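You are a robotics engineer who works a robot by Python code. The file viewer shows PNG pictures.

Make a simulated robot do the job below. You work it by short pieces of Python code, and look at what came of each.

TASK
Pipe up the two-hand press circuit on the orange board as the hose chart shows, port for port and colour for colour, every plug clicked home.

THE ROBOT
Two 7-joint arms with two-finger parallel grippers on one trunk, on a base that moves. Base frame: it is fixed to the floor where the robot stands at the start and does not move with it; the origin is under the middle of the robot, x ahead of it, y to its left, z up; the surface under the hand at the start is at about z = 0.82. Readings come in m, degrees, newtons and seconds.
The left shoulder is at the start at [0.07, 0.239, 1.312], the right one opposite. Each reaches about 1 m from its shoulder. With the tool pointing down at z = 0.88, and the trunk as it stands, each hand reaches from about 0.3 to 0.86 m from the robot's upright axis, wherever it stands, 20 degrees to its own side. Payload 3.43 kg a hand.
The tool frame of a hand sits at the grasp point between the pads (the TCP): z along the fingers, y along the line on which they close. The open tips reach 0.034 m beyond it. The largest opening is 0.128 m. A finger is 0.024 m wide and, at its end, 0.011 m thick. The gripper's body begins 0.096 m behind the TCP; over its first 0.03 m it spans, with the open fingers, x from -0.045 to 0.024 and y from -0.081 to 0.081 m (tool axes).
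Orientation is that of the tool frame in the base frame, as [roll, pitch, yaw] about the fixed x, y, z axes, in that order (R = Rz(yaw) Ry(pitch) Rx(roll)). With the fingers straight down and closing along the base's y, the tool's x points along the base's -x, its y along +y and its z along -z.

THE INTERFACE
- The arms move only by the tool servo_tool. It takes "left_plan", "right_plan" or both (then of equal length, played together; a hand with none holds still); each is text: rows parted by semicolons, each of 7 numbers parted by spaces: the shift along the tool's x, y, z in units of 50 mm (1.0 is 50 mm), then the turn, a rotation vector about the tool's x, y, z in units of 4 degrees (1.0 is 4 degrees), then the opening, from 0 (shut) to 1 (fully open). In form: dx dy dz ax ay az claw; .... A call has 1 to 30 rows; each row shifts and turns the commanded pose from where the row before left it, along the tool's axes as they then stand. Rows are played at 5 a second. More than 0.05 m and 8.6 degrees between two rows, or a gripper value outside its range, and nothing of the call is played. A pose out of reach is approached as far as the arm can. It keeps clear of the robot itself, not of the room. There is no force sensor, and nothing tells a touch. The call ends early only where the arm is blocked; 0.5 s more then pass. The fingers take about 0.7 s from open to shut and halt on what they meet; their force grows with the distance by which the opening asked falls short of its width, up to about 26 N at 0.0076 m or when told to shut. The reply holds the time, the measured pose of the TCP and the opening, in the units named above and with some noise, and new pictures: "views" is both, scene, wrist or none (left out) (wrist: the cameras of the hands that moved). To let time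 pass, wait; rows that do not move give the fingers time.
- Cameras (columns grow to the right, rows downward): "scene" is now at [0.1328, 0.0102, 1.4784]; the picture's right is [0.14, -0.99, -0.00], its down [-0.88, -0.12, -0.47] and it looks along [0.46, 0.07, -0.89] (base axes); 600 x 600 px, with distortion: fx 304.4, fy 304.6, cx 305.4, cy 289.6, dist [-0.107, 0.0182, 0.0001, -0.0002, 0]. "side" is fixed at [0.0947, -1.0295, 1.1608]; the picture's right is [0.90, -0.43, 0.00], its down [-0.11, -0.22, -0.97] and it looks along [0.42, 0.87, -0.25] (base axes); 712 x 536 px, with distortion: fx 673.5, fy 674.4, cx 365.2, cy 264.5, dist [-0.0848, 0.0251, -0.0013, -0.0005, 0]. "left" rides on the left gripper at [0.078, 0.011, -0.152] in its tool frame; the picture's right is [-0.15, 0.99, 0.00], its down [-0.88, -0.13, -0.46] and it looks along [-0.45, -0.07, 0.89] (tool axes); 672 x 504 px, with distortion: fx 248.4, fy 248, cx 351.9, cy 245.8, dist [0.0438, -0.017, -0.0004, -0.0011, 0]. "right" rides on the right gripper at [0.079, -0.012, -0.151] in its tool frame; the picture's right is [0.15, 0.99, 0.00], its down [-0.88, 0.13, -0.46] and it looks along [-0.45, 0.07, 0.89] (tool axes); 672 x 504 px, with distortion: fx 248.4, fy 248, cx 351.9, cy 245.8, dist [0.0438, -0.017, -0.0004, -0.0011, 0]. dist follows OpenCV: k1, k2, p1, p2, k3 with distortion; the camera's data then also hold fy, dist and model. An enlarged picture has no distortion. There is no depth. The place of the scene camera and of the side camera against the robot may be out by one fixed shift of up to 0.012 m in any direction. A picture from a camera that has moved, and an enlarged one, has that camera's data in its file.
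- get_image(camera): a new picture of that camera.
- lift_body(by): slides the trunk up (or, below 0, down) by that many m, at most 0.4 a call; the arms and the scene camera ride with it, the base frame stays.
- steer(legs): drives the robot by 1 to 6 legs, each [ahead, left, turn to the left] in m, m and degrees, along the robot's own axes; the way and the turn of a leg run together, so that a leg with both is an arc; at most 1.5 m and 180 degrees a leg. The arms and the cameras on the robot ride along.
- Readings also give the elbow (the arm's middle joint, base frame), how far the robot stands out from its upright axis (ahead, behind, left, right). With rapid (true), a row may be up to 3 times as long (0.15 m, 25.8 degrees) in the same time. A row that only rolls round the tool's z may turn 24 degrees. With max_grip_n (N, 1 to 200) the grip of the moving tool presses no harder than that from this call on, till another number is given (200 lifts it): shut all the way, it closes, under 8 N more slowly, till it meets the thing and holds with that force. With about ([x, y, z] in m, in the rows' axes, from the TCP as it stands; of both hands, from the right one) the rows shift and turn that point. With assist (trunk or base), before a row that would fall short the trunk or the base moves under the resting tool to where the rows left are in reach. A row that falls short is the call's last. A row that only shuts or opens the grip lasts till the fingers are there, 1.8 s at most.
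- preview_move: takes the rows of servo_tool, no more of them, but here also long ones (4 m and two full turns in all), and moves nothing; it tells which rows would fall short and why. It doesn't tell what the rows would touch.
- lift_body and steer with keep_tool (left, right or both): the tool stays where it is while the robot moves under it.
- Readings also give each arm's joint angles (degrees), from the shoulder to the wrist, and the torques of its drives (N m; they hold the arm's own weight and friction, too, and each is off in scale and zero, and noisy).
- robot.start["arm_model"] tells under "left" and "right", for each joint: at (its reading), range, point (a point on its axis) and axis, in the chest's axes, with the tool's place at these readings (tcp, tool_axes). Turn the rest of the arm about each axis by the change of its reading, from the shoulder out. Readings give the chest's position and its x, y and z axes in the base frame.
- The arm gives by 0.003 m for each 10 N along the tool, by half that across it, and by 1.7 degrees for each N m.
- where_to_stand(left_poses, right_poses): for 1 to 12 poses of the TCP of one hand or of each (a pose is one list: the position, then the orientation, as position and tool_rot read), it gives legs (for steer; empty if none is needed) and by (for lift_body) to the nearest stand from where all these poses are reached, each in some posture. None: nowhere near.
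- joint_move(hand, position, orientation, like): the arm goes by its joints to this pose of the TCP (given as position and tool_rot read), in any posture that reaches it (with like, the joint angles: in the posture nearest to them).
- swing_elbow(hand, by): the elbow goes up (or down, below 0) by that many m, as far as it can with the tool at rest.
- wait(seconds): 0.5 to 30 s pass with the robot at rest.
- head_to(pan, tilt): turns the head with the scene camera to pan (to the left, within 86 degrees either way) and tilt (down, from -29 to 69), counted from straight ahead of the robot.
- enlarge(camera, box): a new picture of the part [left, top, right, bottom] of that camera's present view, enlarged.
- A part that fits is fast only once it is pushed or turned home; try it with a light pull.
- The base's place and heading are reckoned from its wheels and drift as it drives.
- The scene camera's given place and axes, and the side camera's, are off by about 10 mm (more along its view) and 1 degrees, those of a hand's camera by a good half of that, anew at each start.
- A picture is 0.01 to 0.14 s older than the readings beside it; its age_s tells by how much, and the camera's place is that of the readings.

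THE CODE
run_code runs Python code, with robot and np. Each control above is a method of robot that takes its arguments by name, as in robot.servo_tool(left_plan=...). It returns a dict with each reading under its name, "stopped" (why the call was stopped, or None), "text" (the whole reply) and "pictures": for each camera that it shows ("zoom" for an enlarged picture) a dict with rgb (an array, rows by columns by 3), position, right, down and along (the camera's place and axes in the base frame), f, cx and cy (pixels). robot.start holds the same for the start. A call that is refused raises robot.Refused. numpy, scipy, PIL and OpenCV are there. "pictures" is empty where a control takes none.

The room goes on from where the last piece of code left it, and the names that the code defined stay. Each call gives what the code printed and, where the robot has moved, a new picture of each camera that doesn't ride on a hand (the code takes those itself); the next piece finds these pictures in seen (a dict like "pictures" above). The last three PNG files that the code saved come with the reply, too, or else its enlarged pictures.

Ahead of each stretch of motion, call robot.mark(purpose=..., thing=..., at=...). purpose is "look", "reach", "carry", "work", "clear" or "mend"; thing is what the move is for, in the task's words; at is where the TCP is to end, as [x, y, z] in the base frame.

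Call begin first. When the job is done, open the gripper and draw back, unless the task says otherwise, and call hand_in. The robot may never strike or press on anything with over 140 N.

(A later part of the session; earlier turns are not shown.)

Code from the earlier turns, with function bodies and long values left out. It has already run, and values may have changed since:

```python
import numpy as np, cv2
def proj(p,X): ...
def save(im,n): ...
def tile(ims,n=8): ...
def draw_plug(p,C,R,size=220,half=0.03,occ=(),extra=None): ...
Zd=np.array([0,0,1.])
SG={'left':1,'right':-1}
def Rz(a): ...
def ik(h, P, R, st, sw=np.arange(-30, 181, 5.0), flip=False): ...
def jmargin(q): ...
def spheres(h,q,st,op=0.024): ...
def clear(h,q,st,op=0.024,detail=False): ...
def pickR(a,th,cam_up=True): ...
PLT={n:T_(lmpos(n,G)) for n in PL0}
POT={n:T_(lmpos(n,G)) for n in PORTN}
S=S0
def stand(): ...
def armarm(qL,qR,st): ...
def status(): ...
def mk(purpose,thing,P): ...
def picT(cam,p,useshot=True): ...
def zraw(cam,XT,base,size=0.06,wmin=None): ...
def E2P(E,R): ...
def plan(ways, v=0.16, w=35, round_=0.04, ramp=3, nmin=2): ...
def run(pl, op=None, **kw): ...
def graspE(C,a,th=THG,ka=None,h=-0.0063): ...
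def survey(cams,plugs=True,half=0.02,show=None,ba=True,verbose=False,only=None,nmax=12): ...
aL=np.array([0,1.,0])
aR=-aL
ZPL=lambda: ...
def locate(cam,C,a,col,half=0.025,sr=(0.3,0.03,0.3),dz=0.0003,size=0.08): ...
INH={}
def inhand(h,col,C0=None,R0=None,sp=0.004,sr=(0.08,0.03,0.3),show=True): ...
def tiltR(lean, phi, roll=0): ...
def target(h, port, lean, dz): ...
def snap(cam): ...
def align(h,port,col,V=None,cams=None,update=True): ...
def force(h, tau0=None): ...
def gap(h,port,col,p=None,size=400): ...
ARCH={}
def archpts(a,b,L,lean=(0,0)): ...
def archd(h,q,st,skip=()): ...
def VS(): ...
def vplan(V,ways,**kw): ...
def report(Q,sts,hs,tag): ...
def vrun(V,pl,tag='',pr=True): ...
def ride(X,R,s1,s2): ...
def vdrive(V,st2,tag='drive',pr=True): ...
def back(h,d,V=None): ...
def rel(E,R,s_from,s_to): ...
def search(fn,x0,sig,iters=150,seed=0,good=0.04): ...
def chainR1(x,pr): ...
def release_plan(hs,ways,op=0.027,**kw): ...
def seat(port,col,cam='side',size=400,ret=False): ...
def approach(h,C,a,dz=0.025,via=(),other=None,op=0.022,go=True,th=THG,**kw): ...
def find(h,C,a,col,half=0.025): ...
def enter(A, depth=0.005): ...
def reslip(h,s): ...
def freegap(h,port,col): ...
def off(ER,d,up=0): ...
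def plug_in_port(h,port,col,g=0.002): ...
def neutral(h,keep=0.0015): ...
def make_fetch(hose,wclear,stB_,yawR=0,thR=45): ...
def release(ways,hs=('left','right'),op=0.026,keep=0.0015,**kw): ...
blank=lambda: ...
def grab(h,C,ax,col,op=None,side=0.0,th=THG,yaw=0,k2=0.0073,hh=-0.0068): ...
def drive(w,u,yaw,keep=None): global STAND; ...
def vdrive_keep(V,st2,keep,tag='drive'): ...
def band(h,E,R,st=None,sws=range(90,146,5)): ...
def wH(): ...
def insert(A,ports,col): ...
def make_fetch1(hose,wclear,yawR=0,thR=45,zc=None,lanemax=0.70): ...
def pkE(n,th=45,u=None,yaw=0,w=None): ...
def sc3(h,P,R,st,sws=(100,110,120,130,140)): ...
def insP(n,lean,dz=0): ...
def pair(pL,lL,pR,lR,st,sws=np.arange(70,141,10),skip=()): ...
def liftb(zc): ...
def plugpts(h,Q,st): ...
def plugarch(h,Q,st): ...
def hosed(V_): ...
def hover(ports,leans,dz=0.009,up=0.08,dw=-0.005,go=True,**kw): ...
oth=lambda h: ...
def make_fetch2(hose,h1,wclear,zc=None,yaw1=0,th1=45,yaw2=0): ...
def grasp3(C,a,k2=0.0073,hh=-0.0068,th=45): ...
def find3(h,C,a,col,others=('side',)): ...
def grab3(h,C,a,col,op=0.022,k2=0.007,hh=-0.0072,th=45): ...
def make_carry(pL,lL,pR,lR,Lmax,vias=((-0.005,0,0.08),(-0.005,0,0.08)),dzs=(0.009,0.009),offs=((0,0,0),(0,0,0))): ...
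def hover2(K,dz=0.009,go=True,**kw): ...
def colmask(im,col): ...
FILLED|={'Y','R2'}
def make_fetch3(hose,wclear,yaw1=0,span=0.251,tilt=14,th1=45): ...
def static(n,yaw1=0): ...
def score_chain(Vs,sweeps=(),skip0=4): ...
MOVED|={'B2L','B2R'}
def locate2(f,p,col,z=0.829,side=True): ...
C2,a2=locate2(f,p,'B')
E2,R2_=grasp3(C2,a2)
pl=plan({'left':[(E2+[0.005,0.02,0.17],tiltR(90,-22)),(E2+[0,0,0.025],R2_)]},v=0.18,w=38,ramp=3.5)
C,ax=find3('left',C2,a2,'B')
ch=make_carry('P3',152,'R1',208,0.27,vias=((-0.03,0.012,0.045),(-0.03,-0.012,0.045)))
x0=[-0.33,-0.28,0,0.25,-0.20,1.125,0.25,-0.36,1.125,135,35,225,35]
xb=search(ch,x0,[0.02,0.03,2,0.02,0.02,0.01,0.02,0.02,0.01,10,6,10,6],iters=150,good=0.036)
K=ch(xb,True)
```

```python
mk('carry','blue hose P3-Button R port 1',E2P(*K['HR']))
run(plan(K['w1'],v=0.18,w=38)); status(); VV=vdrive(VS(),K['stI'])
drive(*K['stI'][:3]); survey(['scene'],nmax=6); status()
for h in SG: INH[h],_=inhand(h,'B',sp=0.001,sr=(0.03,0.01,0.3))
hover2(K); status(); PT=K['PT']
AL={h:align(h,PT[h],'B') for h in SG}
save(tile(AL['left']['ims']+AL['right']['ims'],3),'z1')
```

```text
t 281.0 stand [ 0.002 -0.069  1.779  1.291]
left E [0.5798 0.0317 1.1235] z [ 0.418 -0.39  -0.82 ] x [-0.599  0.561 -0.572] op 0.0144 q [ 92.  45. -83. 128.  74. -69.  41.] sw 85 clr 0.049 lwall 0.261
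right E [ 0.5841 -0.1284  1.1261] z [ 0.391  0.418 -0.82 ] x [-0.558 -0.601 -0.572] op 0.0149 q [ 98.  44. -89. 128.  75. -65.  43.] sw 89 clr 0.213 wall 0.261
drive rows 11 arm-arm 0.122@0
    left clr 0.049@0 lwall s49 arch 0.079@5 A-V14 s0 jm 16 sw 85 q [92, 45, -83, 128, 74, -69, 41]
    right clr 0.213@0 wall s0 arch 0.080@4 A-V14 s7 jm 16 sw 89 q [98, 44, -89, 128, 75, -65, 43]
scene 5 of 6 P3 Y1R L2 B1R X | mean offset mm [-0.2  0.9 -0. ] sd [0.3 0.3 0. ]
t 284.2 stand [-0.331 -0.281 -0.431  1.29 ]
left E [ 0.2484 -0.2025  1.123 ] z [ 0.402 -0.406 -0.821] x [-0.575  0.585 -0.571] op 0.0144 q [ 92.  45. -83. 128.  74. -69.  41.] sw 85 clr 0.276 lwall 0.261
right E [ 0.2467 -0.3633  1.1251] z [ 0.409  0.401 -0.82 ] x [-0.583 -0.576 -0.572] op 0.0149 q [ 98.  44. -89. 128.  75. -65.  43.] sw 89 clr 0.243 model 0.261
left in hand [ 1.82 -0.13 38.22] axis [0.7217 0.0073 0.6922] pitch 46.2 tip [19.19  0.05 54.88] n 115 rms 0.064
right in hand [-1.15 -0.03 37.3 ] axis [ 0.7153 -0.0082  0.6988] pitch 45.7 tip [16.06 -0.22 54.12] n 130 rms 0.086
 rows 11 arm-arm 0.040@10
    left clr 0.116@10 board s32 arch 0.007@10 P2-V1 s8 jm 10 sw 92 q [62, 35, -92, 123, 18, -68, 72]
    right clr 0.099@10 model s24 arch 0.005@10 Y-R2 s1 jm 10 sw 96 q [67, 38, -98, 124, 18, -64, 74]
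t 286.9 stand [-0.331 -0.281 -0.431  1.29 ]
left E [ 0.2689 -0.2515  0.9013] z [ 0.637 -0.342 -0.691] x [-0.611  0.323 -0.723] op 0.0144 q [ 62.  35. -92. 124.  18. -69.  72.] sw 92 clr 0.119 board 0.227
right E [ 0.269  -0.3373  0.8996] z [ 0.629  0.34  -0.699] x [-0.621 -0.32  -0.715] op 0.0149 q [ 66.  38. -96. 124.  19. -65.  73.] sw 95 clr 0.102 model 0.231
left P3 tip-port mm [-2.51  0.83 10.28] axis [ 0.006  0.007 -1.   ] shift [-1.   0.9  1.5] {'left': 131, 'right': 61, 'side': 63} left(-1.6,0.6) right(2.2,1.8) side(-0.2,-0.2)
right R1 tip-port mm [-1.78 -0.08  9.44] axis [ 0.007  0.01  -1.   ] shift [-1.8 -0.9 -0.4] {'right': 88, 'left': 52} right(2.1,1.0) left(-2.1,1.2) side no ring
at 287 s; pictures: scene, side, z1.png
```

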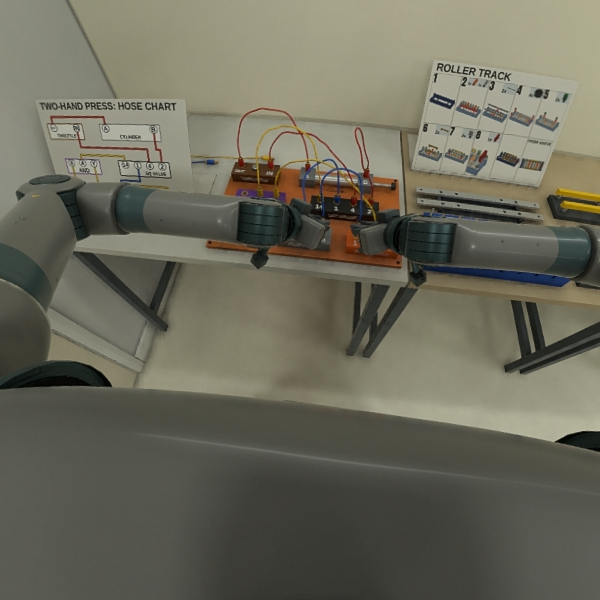

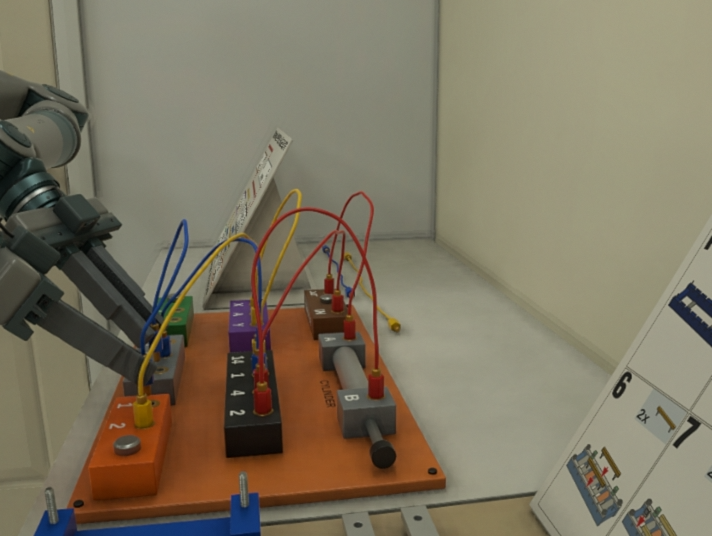

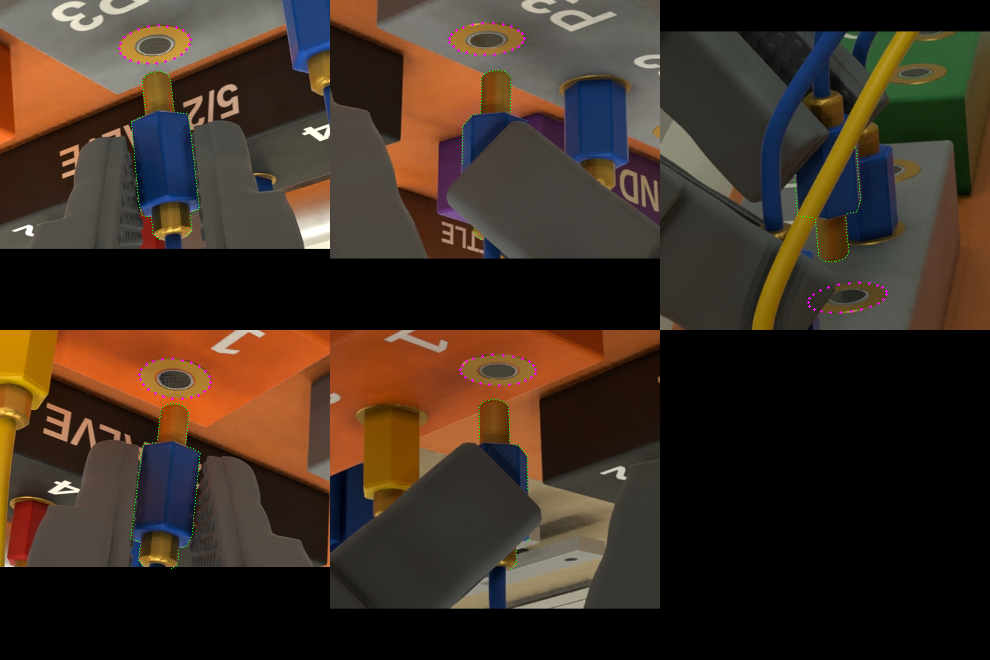

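```python
mk('work','blue hose P3-Button R port 1',E2P(*target('right','R1',208,-0.013)))
ok=insert(AL,PT,'B'); print(ok); status()
```

```text
left P3 gap mm 10.25 (score 0.89) slip -0.1 tilt [-0.003 -0.007] plug n 90 F [-0.4  0.3  3.8] err z 1.64
right R1 gap mm 9.95 (score 0.85) slip -0.08 tilt [-0.009  0.009] plug n 66 F [1.2 1.8 1.6] err z 1.89
left P3 gap mm 0.90 (score 0.77) slip -0.14 tilt [ 0.009 -0.011] plug n 94 F [-4.6  3.  16.8] err z 7.82
right R1 gap mm 0.50 (score 0.52) slip -0.12 tilt [0.007 0.007] plug n 65 F [ 1.4  0.1 12.3] err z 10.05
True
t 289.6 stand [-0.331 -0.281 -0.431  1.29 ]
left E [ 0.2716 -0.2521  0.8776] z [ 0.642 -0.352 -0.681] x [-0.606  0.31  -0.732] op 0.0144 q [ 60.  35. -93. 121.  14. -65.  72.] sw 92 clr 0.09 board 0.238
right E [ 0.2705 -0.3371  0.8775] z [ 0.639  0.341 -0.689] x [-0.609 -0.322 -0.724] op 0.0149 q [ 63.  37. -97. 121.  15. -62.  74.] sw 96 clr 0.089 model 0.24
at 290 s; pictures: scene, side, z1.png
```

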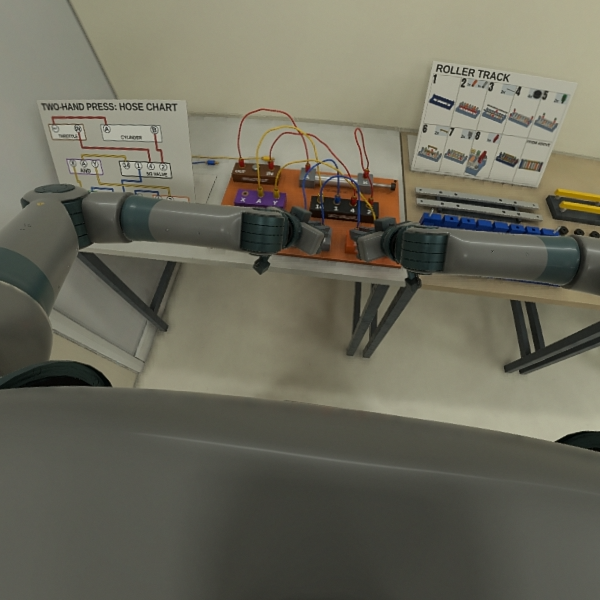

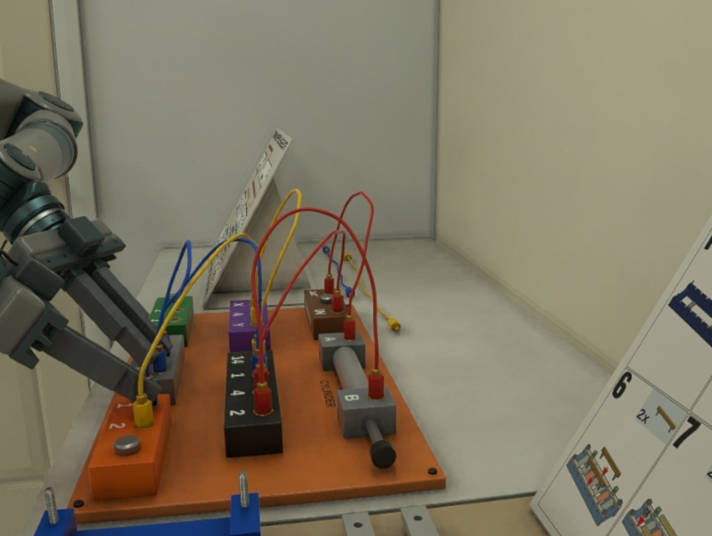

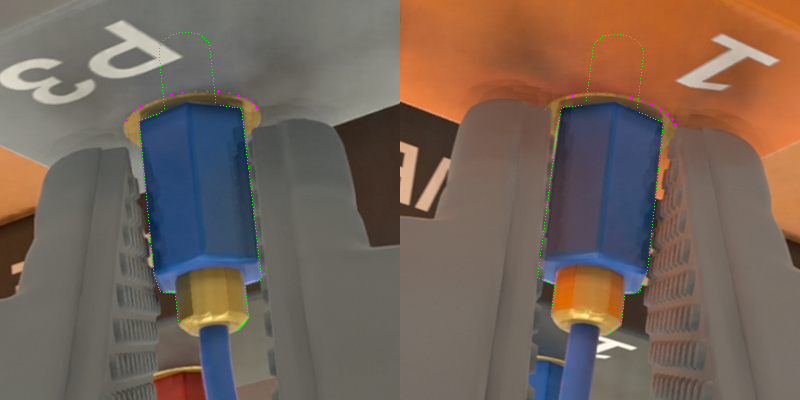

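```python
FILLED|={'P3','R1'}; ARCH['P3-R1']=archpts('P3','R1',0.30,lean=(0.15,0)); print(ARCH['P3-R1'].max(0))
VS_=VS(); VS_['cmd']={h:neutral(h) for h in SG}
bl=back('left',0.07,VS_); br=back('right',0.07,VS_)
wc={'left':[bl,(bl[0]+[0.0,0.04,0.12],tiltR(135,30))],'right':[br,(br[0]+[0.0,-0.03,0.12],tiltR(225,32))]}
ch=make_fetch2('Y1','right',wc,yaw1=-5,yaw2=4)
x0=[0.02,-0.03,3, 0.58,0.30,1.16,90,-20, -0.06,-13, 0.68,-0.33,22,-5]
print(ch(x0,False))
xb=search(ch,x0,[0.01,0.03,4, 0.02,0.03,0.015,10,12, 0.03,10, 0.015,0.03,6,8],iters=350,good=0.04); F=ch(xb,True)
```

```text
[ 0.2924 -0.2522  1.0302]
0.009986509955473191
best 0.038 [0.024, -0.029, 0.002, 0.6, 0.273, 1.184, 100.494, -16.121, 0.013, -16.41, 0.672, -0.258, 27.992, -12.792]
clear rows 16 arm-arm 0.046@0
    right clr 0.090@0 model s24 arch 0.005@0 Y-R2 s0 jm 10 sw 98 q [106, 8, -97, 100, 105, -100, 0]
    left clr 0.097@0 board s32 arch 0.006@0 P3-R1 s0 jm 4 sw 93 q [110, 42, -95, 101, 100, -111, -21]
drive rows 11 arm-arm 0.068@0
    left clr 0.043@10 lwall s48 arch 0.229@1 A-V14 s7 jm 4 sw 93 q [110, 42, -95, 101, 100, -111, -21]
    right clr 0.134@10 chart s7 arch 0.055@6 A-V14 s0 jm 15 sw 98 q [106, 8, -97, 100, 105, -100, 0]
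pick1 rows 12 arm-arm 0.052@3
    right clr 0.054@11 board s22 arch 0.014@4 OUT-CA s7 jm 8 sw 130 q [78, -15, -123, 59, 89, -104, -8]
lift1 rows 14 arm-arm 0.132@1
    right clr 0.059@0 board s22 arch 0.017@4 OUT-CA s32 jm 9 sw 93 q [81, 52, -94, 94, 102, -56, -41]
pick2 rows 16 arm-arm 0.138@15
    left clr 0.038@15 chart s48 arch 0.031@14 OUT-CA s39 jm 5 sw 120 q [78, 2, -117, 72, 78, -104, -11]
second plug [0.6109 0.1166 0.827 ]
at 290 s; pictures: none, as the robot has not moved
```

```python
stA=F['stA']; Eg=F['Eg']
F['w1']['right'][-1]=rel(np.array([Eg[0]+0.005,Eg[1]-0.01,1.125]),tiltR(268,-16),stA,VS_['st'])
F['via1']=[(Eg+[0.022,-0.005,0.14],tiltR(265,-35))]
V1=vrun(VS_,vplan(VS_,F['w1'],v=0.2,w=40),'clear'); V2=vdrive(V1,stA)
V3=vrun(V2,vplan(V2,{'right':F['via1']+[(Eg+[0,0,0.025],pickR(F['a1'],45))]}),'pick')
mk('clear','blue hose P3-Button R port 1',E2P(*F['w1']['right'][-1]))
ok=release(F['w1'],v=0.2,w=40,op=0.023); print(ok); status()
ims=[seat(p,'B','scene') for p in('P3','R1')]+[seat(p,'B','side') for p in('P3','R1')]
save(tile(ims,4),'z1'); VV=vdrive(VS(),stA)
```

```text
clear rows 16 arm-arm 0.046@0
    right clr 0.090@0 model s24 arch 0.005@0 Y-R2 s0 jm 10 sw 98 q [106, 10, -97, 94, 104, -101, -6]
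    left clr 0.097@0 board s32 arch 0.006@0 P3-R1 s0 jm 4 sw 93 q [110, 42, -95, 101, 100, -111, -21]
drive rows 11 arm-arm 0.081@0
    left clr 0.043@10 lwall s48 arch 0.229@1 A-V14 s7 jm 4 sw 93 q [110, 42, -95, 101, 100, -111, -21]
    right clr 0.165@10 wall s39 arch 0.065@6 A-V14 s7 jm 14 sw 98 q [106, 10, -97, 94, 104, -101, -6]
pick rows 12 arm-arm 0.066@4
    right clr 0.072@11 board s22 arch 0.041@4 OUT-CA s7 jm 8 sw 131 q [82, -15, -123, 62, 92, -104, -7]
True
t 294.9 stand [-0.331 -0.281 -0.431  1.29 ]
left E [0.2464 0.0164 1.1842] z [-0.049  0.269 -0.962] x [-0.168  0.947  0.274] op 0.0225 q [ 116.   41. -104.  102.  104. -104.  -22.] sw 101 clr 0.215 chart 0.355
right E [ 0.2267 -0.3141  1.1256] z [-0.011 -0.273 -0.962] x [-0.041 -0.961  0.274] op 0.0224 q [ 109.   10. -100.   94.  106.  -98.   -6.] sw 101 clr 0.29 model 0.296
P3 scene face above port mm -0.97 ring gap 0.90 (0.78) xy [ 0.9 -0.2] tilt [ 0.012 -0.001] n 53 rms 0.061
R1 scene face above port mm -0.49 ring gap 0.40 (0.77) xy [-0.  -0.1] tilt [0.001 0.01 ] n 28 rms 0.105
P3 side face above port mm 0.11 ring gap 0.60 (0.85) xy [-0.   0.3] tilt [-0.008  0.005] n 73 rms 0.056
R1 side face above port mm -0.01 ring gap 0.55 (0.40) xy [-0.2  0.1] tilt [-0.016  0.008] n 22 rms 0.098
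drive rows 11 arm-arm 0.083@0
    left clr 0.041@10 lwall s48 arch 0.232@1 A-V14 s7 jm 10 sw 101 q [116, 41, -104, 102, 104, -104, -22]
    right clr 0.169@10 wall s39 arch 0.068@6 A-V14 s7 jm 17 sw 101 q [109, 10, -100, 94, 106, -98, -6]
at 295 s; pictures: scene, side, z1.png
```

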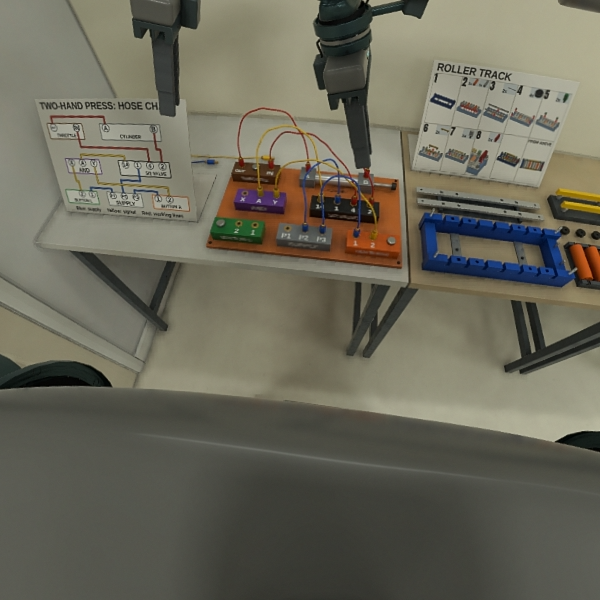

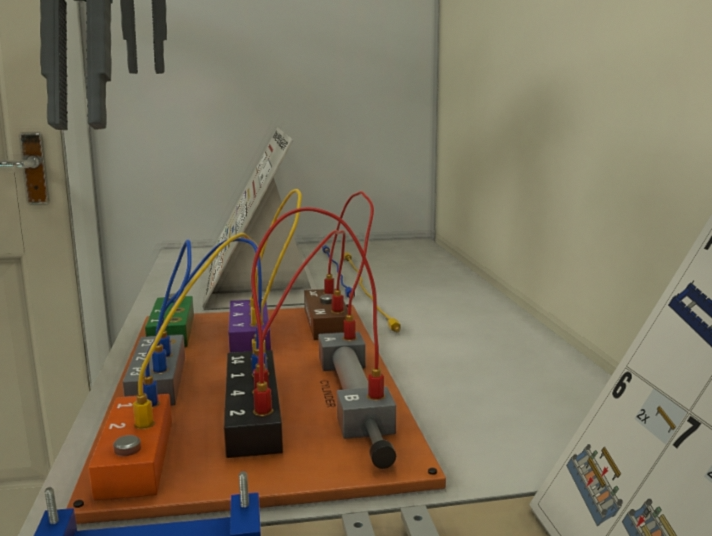

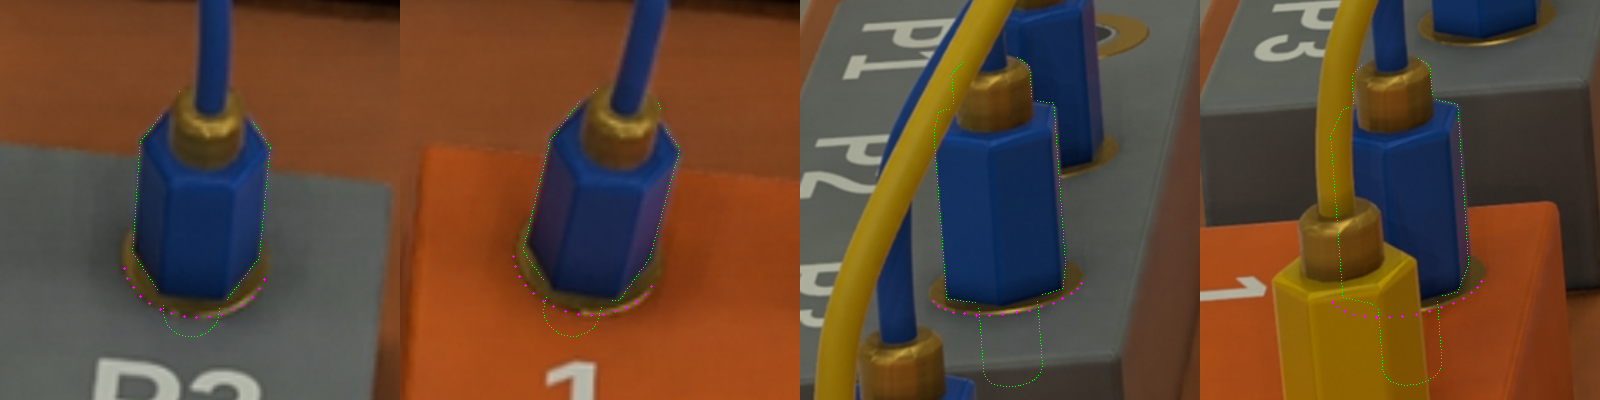

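```python
mk('reach','yellow hose plug for Button L port 2',E2P(Eg,pickR(F['a1'],45)))
drive(*stA[:3]); survey(['scene'],nmax=6); status()
C=PLT['Y1R'].copy(); V=approach('right',C,F['a1'],via=F['via1'],op=0.023); MOVED|={'Y1L','Y1R'}; status()
C,ax=find('right',C,aR,'Y'); print(C-PLT['Y1R'])
```

```text
scene 5 of 6 L2 B1R Y1R P1 X | mean offset mm [ 1.6  2.1 -0. ] sd [0.1 0.  0. ]
t 298.4 stand [ 0.014 -0.028 -0.012  1.289]
left E [0.5951 0.2729 1.1839] z [-0.051  0.269 -0.962] x [-0.176  0.945  0.274] op 0.0225 q [ 117.   41. -104.  102.  104. -105.  -22.] sw 101 clr 0.04 lwall 0.355
right E [ 0.5777 -0.0588  1.1272] z [-0.011 -0.274 -0.962] x [-0.034 -0.961  0.274] op 0.0224 q [ 109.   10. -100.   94.  106.  -98.   -6.] sw 101 clr 0.172 chart 0.296
 rows 11 arm-arm 0.071@3
    right clr 0.072@10 board s22 arch 0.041@4 OUT-CA s7 jm 8 sw 132 q [82, -15, -124, 60, 93, -103, -9]
t 301.1 stand [ 0.014 -0.028 -0.012  1.291]
left E [0.5961 0.2728 1.183 ] z [-0.052  0.269 -0.962] x [-0.173  0.946  0.274] op 0.0225 q [ 116.   41. -104.  102.  104. -104.  -22.] sw 101 clr 0.041 lwall 0.355
right E [ 0.5785 -0.0468  0.8554] z [-0.063 -0.705 -0.706] x [-0.062 -0.703  0.708] op 0.0224 q [  82.  -15. -124.   61.   93. -103.   -8.] sw 132 clr 0.069 chart 0.268
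plug [ 0.5776 -0.048   0.8274] axis [ 0.0006 -1.     -0.0084] roll 1.1 n 133 rms 0.05
[ 0.001  -0.0001  0.0005]
at 301 s; pictures: scene, side, z1.png
```

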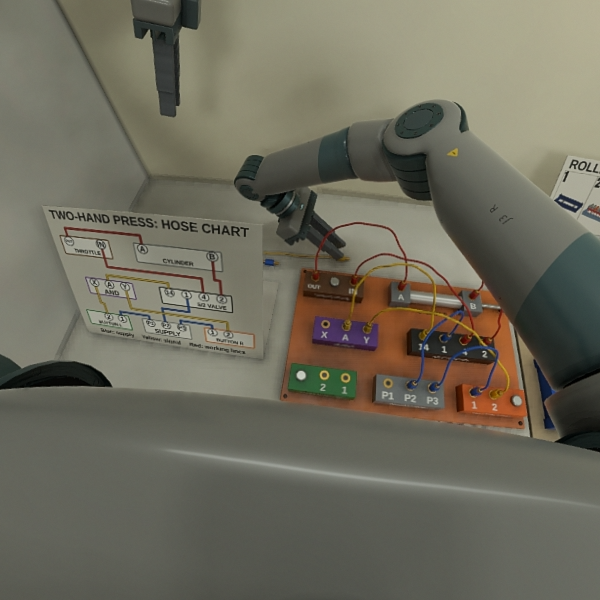

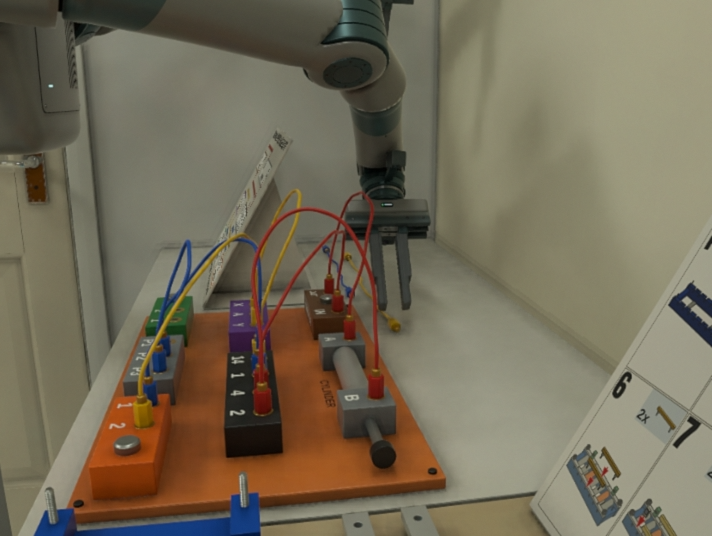

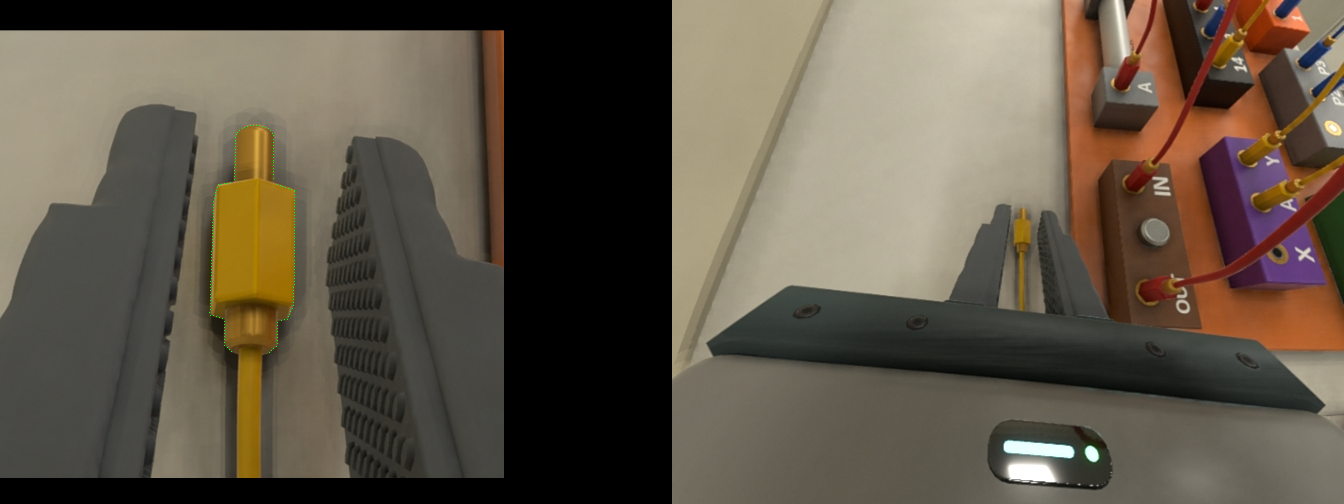

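```python
grab('right',C,ax,'Y',op=0.023,yaw=-4,k2=0.0076)
w4={'right':list(F['w4']['right'])}; w4['right'][0]=(w4['right'][0][0]+[0.02,-0.005,0],w4['right'][0][1]); w4['right'][1]=(w4['right'][1][0]+[0.025,0,0],w4['right'][1][1])
pl=plan(w4,v=0.16,w=35); V=vrun(VS(),pl)
c,r=INH['right']; good=0.0135<S['right_opening']<0.0155 and archd('right',V['Q']['right'],stand())[0].min()>0.02
if good:
    mk('carry','yellow hose for X-Button L port 2',pl['right'][-1][0]); run(pl); status()
    f,p=locate('scene',F['Cn']+[0.015,0,0],aL,'Y',half=0.04,size=0.13)
    save(draw_plug(p,f['C'],f['R'],500,0.06),'z2')
```

```text
rows 4 arm-arm 0.136@0
    right clr 0.051@3 board s22 arch 0.040@3 OUT-CA s32 jm 7 sw 134 q [79, -16, -126, 57, 91, -101, -11]
opening 0.0145 E-target [-1.1 -1.1 -0.3]
right in hand [-1.75  0.16 36.16] axis [0.7104 0.0356 0.7029] pitch 45.3 tip [15.34  1.01 53.08] n 131 rms 0.067
expected [-0.57  0.   35.82] K2 along 8.2 K depth 5.7
 rows 14 arm-arm 0.140@1
    right clr 0.056@0 board s22 arch 0.037@3 OUT-CA s32 jm 8 sw 94 q [82, 50, -96, 92, 104, -56, -43]
t 307.0 stand [ 0.014 -0.028 -0.012  1.288]
left E [0.5968 0.2709 1.1834] z [-0.051  0.27  -0.962] x [-0.175  0.946  0.274] op 0.0225 q [ 117.   41. -104.  101.  104. -105.  -22.] sw 101 clr 0.04 lwall 0.355
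right E [ 0.6727 -0.2572  0.9367] z [ 0.104  0.461 -0.882] x [-0.194 -0.86  -0.472] op 0.0145 q [ 84.  51. -99.  94. 104. -54. -42.] sw 96 clr 0.085 chart2 0.389
plug [0.6229 0.106  0.8268] axis [-0.196   0.9806 -0.0095] roll 5.8 n 111 rms 0.065
at 307 s; pictures: scene, side, z1.png, z2.png
```

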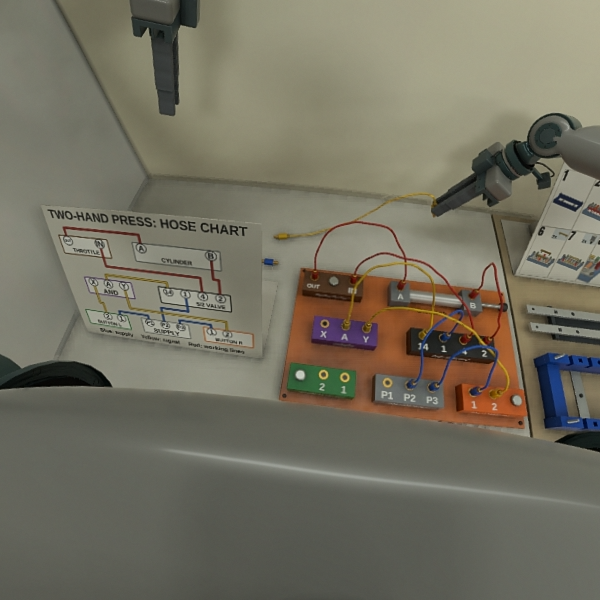

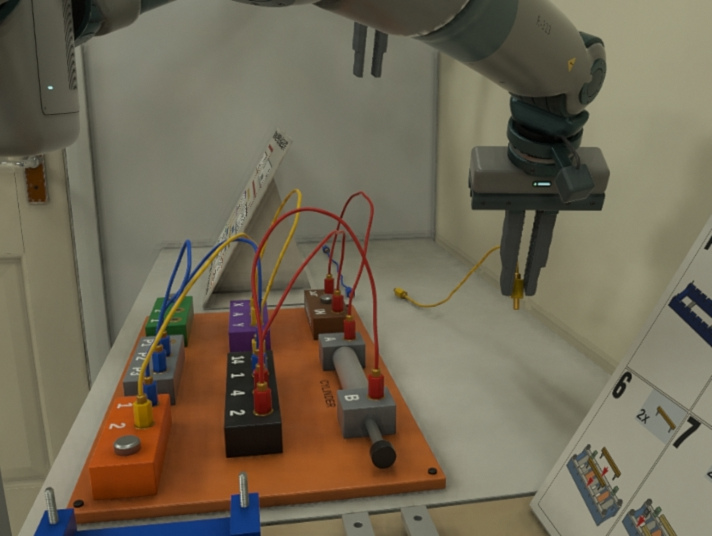

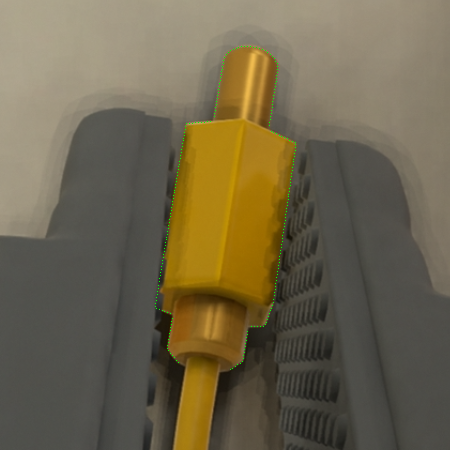

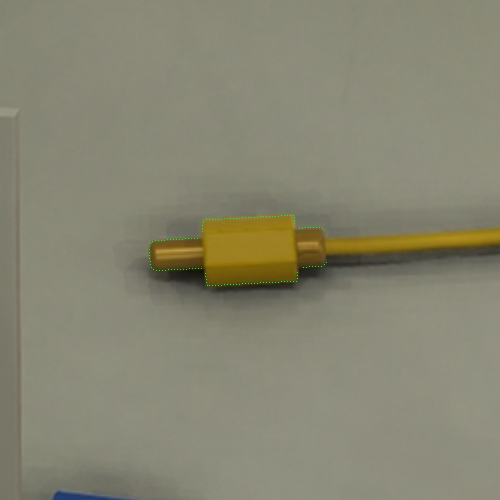

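```python
CL=f['C'].copy(); CL[2]=ZPL(); axL=f['R'][:,2]*[1,1,0]; axL/=np.linalg.norm(axL)
for dy in(0,-5,-8):
    a_=Rz(dy)@axL; EL=graspE(CL,a_); band('left',EL,pickR(a_,45),sws=range(105,146,5))
    viaL=[(EL+[0.0,0.02,0.17],tiltR(95,-27))]
    V=approach('left',CL,a_,via=viaL,go=False); V_=vrun(V,vplan(V,{'left':[(EL,pickR(a_,45))]}))
```

```text
left [(105, -13, 2), (110, 0, 5), (115, 13, 7), (120, 25, 10), (125, 38, 13), (130, 50, 15), (135, 61, 16), (140, 72, 12), (145, 73, 8)]
 rows 14 arm-arm 0.131@13
    left clr 0.049@0 lwall s48 arch 0.061@10 OUT-CA s15 jm 11 sw 129 q [84, -3, -124, 62, 91, -101, -13]
 rows 3 arm-arm 0.120@2
    left clr 0.047@2 chart s48 arch 0.067@0 OUT-CA s25 jm 14 sw 129 q [81, -4, -125, 59, 89, -100, -14]
left [(105, -14, 2), (110, 0, 5), (115, 13, 7), (120, 27, 10), (125, 41, 13), (130, 53, 16), (135, 66, 17), (140, 69, 12), (145, 69, 8)]
 rows 14 arm-arm 0.130@13
    left clr 0.049@0 lwall s48 arch 0.051@13 OUT-CA s39 jm 11 sw 131 q [85, -3, -126, 66, 89, -99, -13]
 rows 3 arm-arm 0.119@2
    left clr 0.055@2 chart s48 arch 0.051@0 OUT-CA s39 jm 16 sw 131 q [82, -4, -126, 63, 87, -98, -14]
left [(105, -15, 2), (110, 0, 5), (115, 13, 7), (120, 28, 10), (125, 42, 13), (130, 55, 16), (135, 63, 17), (140, 63, 13), (145, 63, 8)]
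 rows 14 arm-arm 0.131@13
    left clr 0.049@0 lwall s48 arch 0.041@13 OUT-CA s39 jm 11 sw 131 q [85, -2, -126, 69, 87, -99, -14]
 rows 3 arm-arm 0.120@2
    left clr 0.060@2 chart s48 arch 0.041@0 OUT-CA s39 jm 16 sw 132 q [83, -3, -127, 66, 86, -97, -15]
at 307 s; pictures: none, as the robot has not moved
```

```python
a_=Rz(-5)@axL; EL=graspE(CL,a_); viaL=[(EL+[0.0,0.02,0.17],tiltR(95,-27))]
mk('reach','yellow hose plug for X',E2P(EL,pickR(a_,45)))
V=approach('left',CL,a_,via=viaL,op=0.023); status()
C,ax=find('left',CL,axL,'Y'); print(C-CL); V_=vrun(VS(),plan({'left':[(graspE(C,a_),pickR(a_,45))]}))
```

```text
rows 14 arm-arm 0.130@13
    left clr 0.049@0 lwall s48 arch 0.051@13 OUT-CA s39 jm 11 sw 131 q [85, -3, -126, 66, 89, -99, -13]
t 310.9 stand [ 0.014 -0.028 -0.012  1.292]
left E [0.6257 0.1057 0.8551] z [-0.074  0.701 -0.71 ] x [-0.076  0.706  0.705] op 0.0225 q [  85.   -2. -125.   69.   88. -100.  -12.] sw 129 clr 0.08 chart 0.295
right E [ 0.6733 -0.2584  0.9358] z [ 0.102  0.46  -0.882] x [-0.192 -0.861 -0.472] op 0.0145 q [ 84.  51. -99.  94. 104. -54. -42.] sw 96 clr 0.086 chart2 0.388
plug [0.6234 0.1067 0.8272] axis [-0.2032  0.979  -0.0191] roll -0.3 n 133 rms 0.035
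[0.0006 0.0007 0.0002]
 rows 3 arm-arm 0.118@2
    left clr 0.052@2 chart s48 arch 0.051@0 OUT-CA s39 jm 15 sw 129 q [81, -3, -125, 63, 86, -99, -14]
at 311 s; pictures: scene, side, z1.png
```

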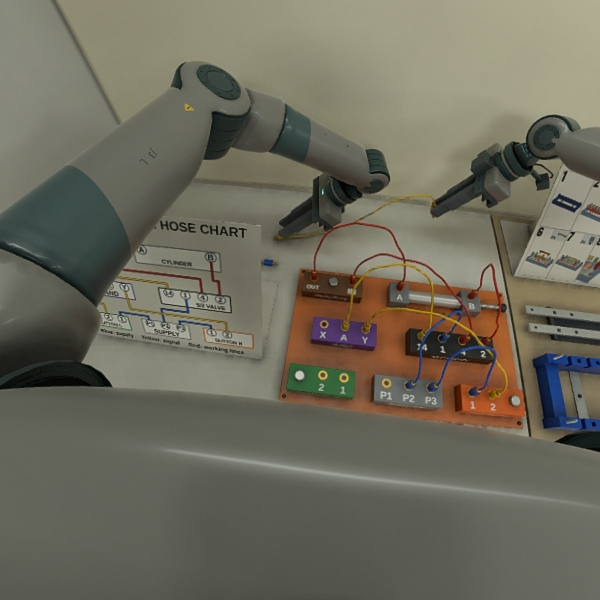

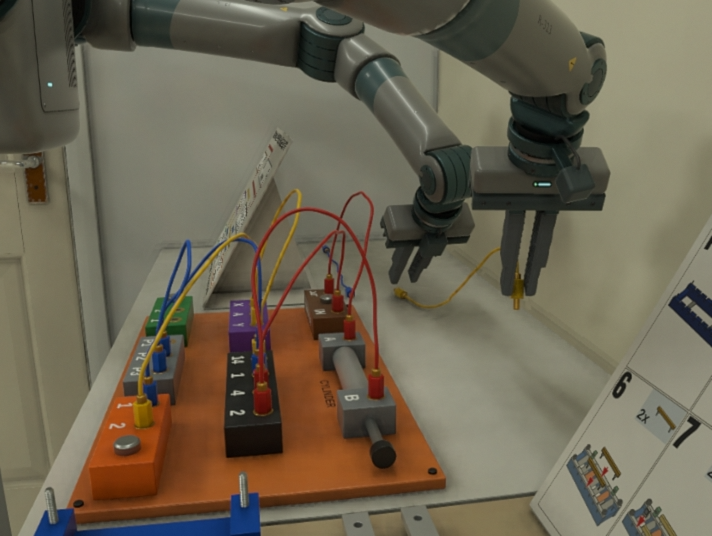

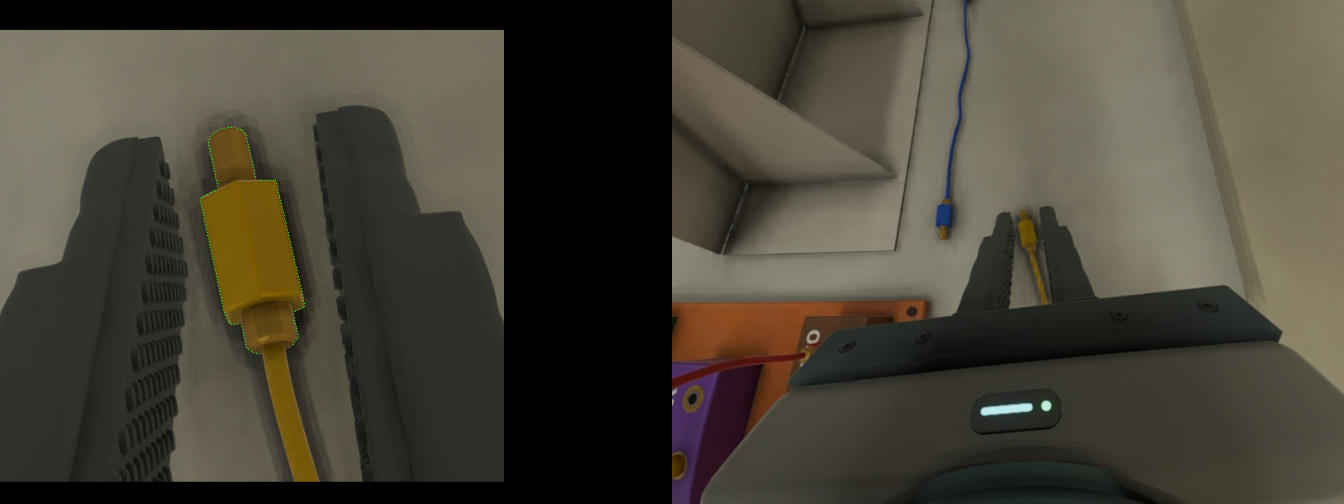

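```python
grab('left',C,ax,'Y',op=0.023,yaw=-4,k2=0.0068); status()
VS_=VS(); stt=(-0.32,-0.06,0,1.29)
hosepts=POT['L2']+np.outer(np.arange(0.03,0.16,0.01),Zd)
for lL,lR in((135,190),(142,190),(142,200),(150,200),(150,215)):
    qs={}
    for h,p_,l in(('left','X',lL),('right','L2',lR)):
        E,R=target(h,p_,l,-0.013); qs[h]=ik(h,E2P(E,R),R,stt,[90])[0]
    Cs,rs=spheres('left',qs['left'],stt,0.025); dh=(np.linalg.norm(Cs[0][:,None]-hosepts,axis=-1).min(1)-rs).min()
    print(lL,lR,'aa',armarm(qs['left'],qs['right'],stt).round(3),[jmargin(qs[h]).round(0) for h in SG],[clear(h,qs[h],stt,detail=True)[:3] for h in SG],'hose',dh.round(3))
```

```text
rows 4 arm-arm 0.116@3
    left clr 0.049@3 chart s48 arch 0.052@0 OUT-CA s39 jm 15 sw 129 q [81, -4, -125, 61, 87, -99, -14]
opening 0.0149 E-target [ 0.6  1.8 -0.1]
left in hand [-1.12 -0.46 36.01] axis [ 0.7012 -0.0487  0.7113] pitch 44.6 tip [15.76 -1.63 53.12] n 131 rms 0.053
expected [ 0.    0.   36.38] K2 along 7.7 K depth 6.3
t 312.5 stand [ 0.014 -0.028 -0.012  1.292]
left E [0.6243 0.1068 0.8287] z [-0.097  0.703 -0.705] x [-0.092  0.699  0.71 ] op 0.0149 q [  82.   -3. -125.   64.   87.  -99.  -13.] sw 129 clr 0.056 chart 0.288
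right E [ 0.6733 -0.2586  0.9358] z [ 0.102  0.46  -0.882] x [-0.192 -0.861 -0.472] op 0.0145 q [ 84.  51. -99.  94. 104. -54. -42.] sw 96 clr 0.086 chart2 0.388
135 190 aa [0.046] [array([43.]), array([22.])] [(np.float64(0.02804171650251222), 'chart', np.int64(32)), (np.float64(0.10342362652641242), 'board', np.int64(24))] hose 0.015
142 190 aa [0.037] [array([41.]), array([22.])] [(np.float64(0.040667479399897837), 'chart', np.int64(32)), (np.float64(0.10342362652641242), 'board', np.int64(24))] hose 0.003
142 200 aa [0.044] [array([41.]), array([25.])] [(np.float64(0.040667479399897837), 'chart', np.int64(32)), (np.float64(0.09814465333490668), 'board', np.int64(24))] hose 0.003
150 200 aa [0.03] [array([39.]), array([25.])] [(np.float64(0.05505094293136083), 'chart', np.int64(32)), (np.float64(0.09814465333490668), 'board', np.int64(24))] hose -0.007
150 215 aa [0.04] [array([39.]), array([25.])] [(np.float64(0.05505094293136083), 'chart', np.int64(32)), (np.float64(0.0914907085260311), 'board', np.int64(24))] hose -0.007
at 313 s; pictures: scene, side, z1.png
```

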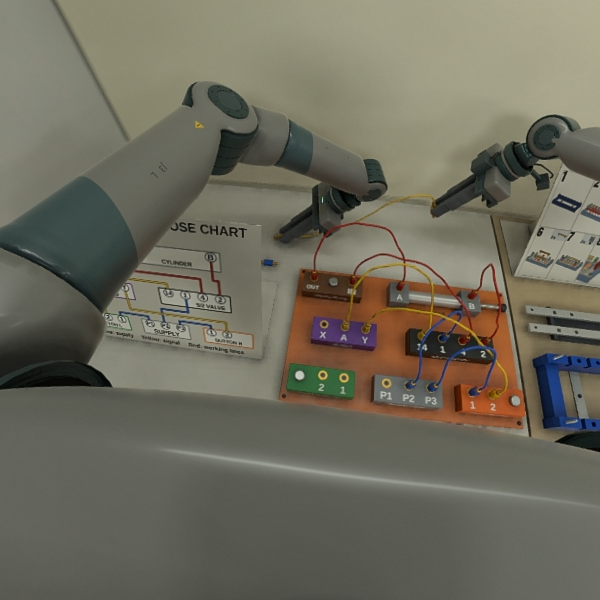

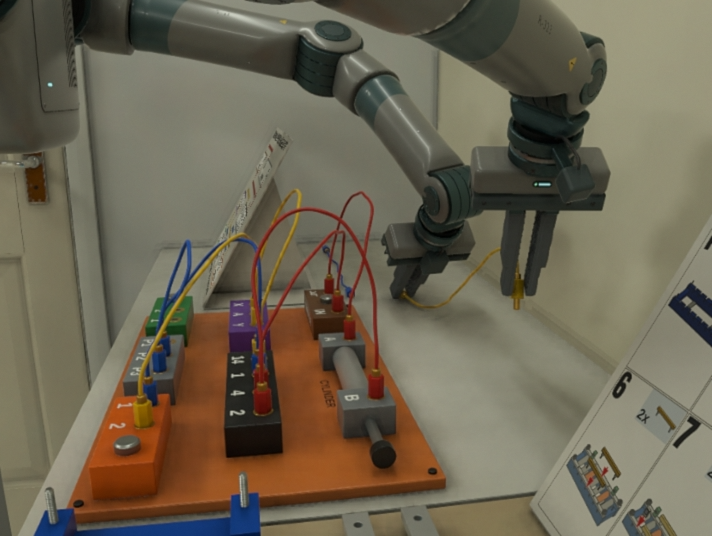

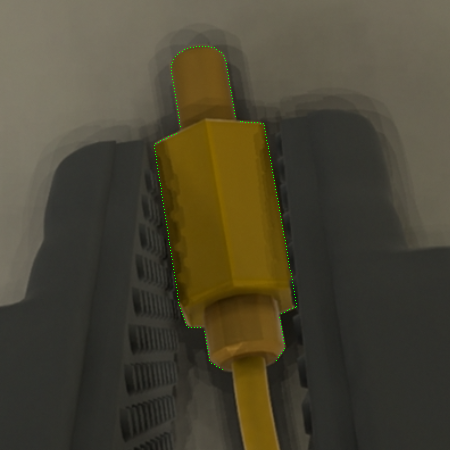

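```python
ch=make_carry('X',137,'L2',195,0.37,vias=((-0.02,0.005,0.06),(-0.02,-0.015,0.05)))
x0=[-0.32,-0.10,0,0.33,-0.01,1.13,0.25,-0.16,1.125,130,35,220,35]
xb=search(ch,x0,[0.02,0.03,2,0.02,0.02,0.01,0.02,0.02,0.01,10,6,10,6],iters=250,good=0.04); K=ch(xb,True)
```

```text
best 0.042 [-0.324, -0.098, 0.42, 0.329, -0.017, 1.128, 0.247, -0.156, 1.127, 129.876, 35.051, 216.598, 34.874]
lift rows 15 arm-arm 0.122@14
    left clr 0.042@14 lwall s48 arch 0.055@0 OUT-CA s39 jm 16 sw 91 q [98, 42, -92, 111, 84, -58, 23]
    right clr 0.083@0 chart2 s37 arch 0.089@10 OUT-CA s7 jm 14 sw 94 q [102, 40, -95, 130, 69, -67, 61]
drive rows 11 arm-arm 0.122@0
    left clr 0.042@0 lwall s48 arch 0.120@4 OUT-CA s0 jm 33 sw 91 q [98, 42, -92, 111, 84, -58, 23]
    right clr 0.184@2 chart s7 arch 0.065@6 A-V14 s0 jm 14 sw 94 q [102, 40, -95, 130, 69, -67, 61]
hover rows 11 arm-arm 0.048@10
    left clr 0.042@10 chart s32 arch 0.029@10 A-V14 s0 jm 31 sw 92 q [70, 38, -93, 103, 42, -41, 38]
    right clr 0.121@10 board s24 arch 0.100@10 A-V14 s0 jm 12 sw 111 q [74, 13, -108, 116, 21, -85, 99]
plug-arch [0.085 0.046 0.035] hose span [0.31 0.29 0.27 0.25 0.23 0.21 0.19 0.18 0.17 0.16 0.16 0.15 0.15 0.15 0.14 0.13 0.12 0.12 0.11 0.11 0.11 0.11 0.11]
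at 313 s; pictures: none, as the robot has not moved
```

```python
mk('carry','yellow hose X-Button L port 2',E2P(*K['HR']))
run(plan(K['w1'],v=0.18,w=38)); status(); VV=vdrive(VS(),K['stI'])
drive(*K['stI'][:3]); survey(['scene'],nmax=6); status()
for h in SG: INH[h],_=inhand(h,'Y',sp=0.001,sr=(0.03,0.01,0.3))
V=hover2(K,go=False)
edge=np.array([[0.295+0.153*s,0.092,0.82+0.265*s] for s in np.linspace(0,1,12)]); ims=[]
for cam in('scene','side'):
    p=picT(cam,zraw(cam,edge,snap(cam),0.35)); im=p['rgb'].copy()
    for uv in proj(p,edge): cv2.circle(im,tuple(int(round(v)) for v in uv),2,(255,0,0),-1)
    ims.append(cv2.resize(im,(600,int(600*im.shape[0]/im.shape[1]))))
save(tile(ims,2),'z1')
```

```text
t 316.6 stand [ 0.014 -0.028 -0.012  1.29 ]
left E [0.6692 0.0494 1.128 ] z [ 0.363 -0.443 -0.82 ] x [-0.521  0.633 -0.573] op 0.0147 q [ 99.  42. -92. 113.  84. -58.  23.] sw 91 clr 0.038 lwall 0.343
right E [ 0.5853 -0.0866  1.1282] z [ 0.462  0.336 -0.821] x [-0.66  -0.489 -0.571] op 0.0144 q [104.  39. -96. 131.  69. -67.  62.] sw 94 clr 0.194 chart 0.233
drive rows 11 arm-arm 0.120@0
    left clr 0.038@0 lwall s48 arch 0.125@4 OUT-CA s0 jm 31 sw 91 q [99, 42, -92, 113, 84, -58, 23]
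    right clr 0.180@2 chart s7 arch 0.069@5 A-V14 s0 jm 13 sw 94 q [104, 39, -96, 131, 69, -67, 62]
scene 5 of 6 X L2 L1 P1 B1R | mean offset mm [-1.8  3.6 -0. ] sd [0.1 0.3 0. ]
t 319.2 stand [-0.32  -0.098  0.669  1.29 ]
left E [ 0.3314 -0.0157  1.1295] z [ 0.366 -0.442 -0.819] x [-0.524  0.63  -0.573] op 0.0147 q [ 99.  42. -92. 113.  84. -58.  23.] sw 91 clr 0.103 lwall 0.343
right E [ 0.2516 -0.1528  1.129 ] z [ 0.46   0.341 -0.82 ] x [-0.655 -0.493 -0.572] op 0.0144 q [104.  39. -96. 131.  69. -67.  62.] sw 94 clr 0.304 chart 0.233
left in hand [-3.36  1.25 38.02] axis [ 0.7069 -0.0308  0.7066] pitch 45.0 tip [13.65  0.51 55.02] n 131 rms 0.072
right in hand [-2.12 -0.19 37.27] axis [0.7209 0.0154 0.6928] pitch 46.1 tip [15.23  0.18 53.95] n 133 rms 0.075
 rows 11 arm-arm 0.050@10
    left clr 0.043@10 chart s32 arch 0.031@10 A-V14 s0 jm 30 sw 92 q [70, 39, -93, 104, 42, -40, 39]
    right clr 0.120@10 board s24 arch 0.101@10 A-V14 s0 jm 11 sw 111 q [74, 14, -108, 117, 20, -85, 101]
at 320 s; pictures: scene, side, z1.png
```

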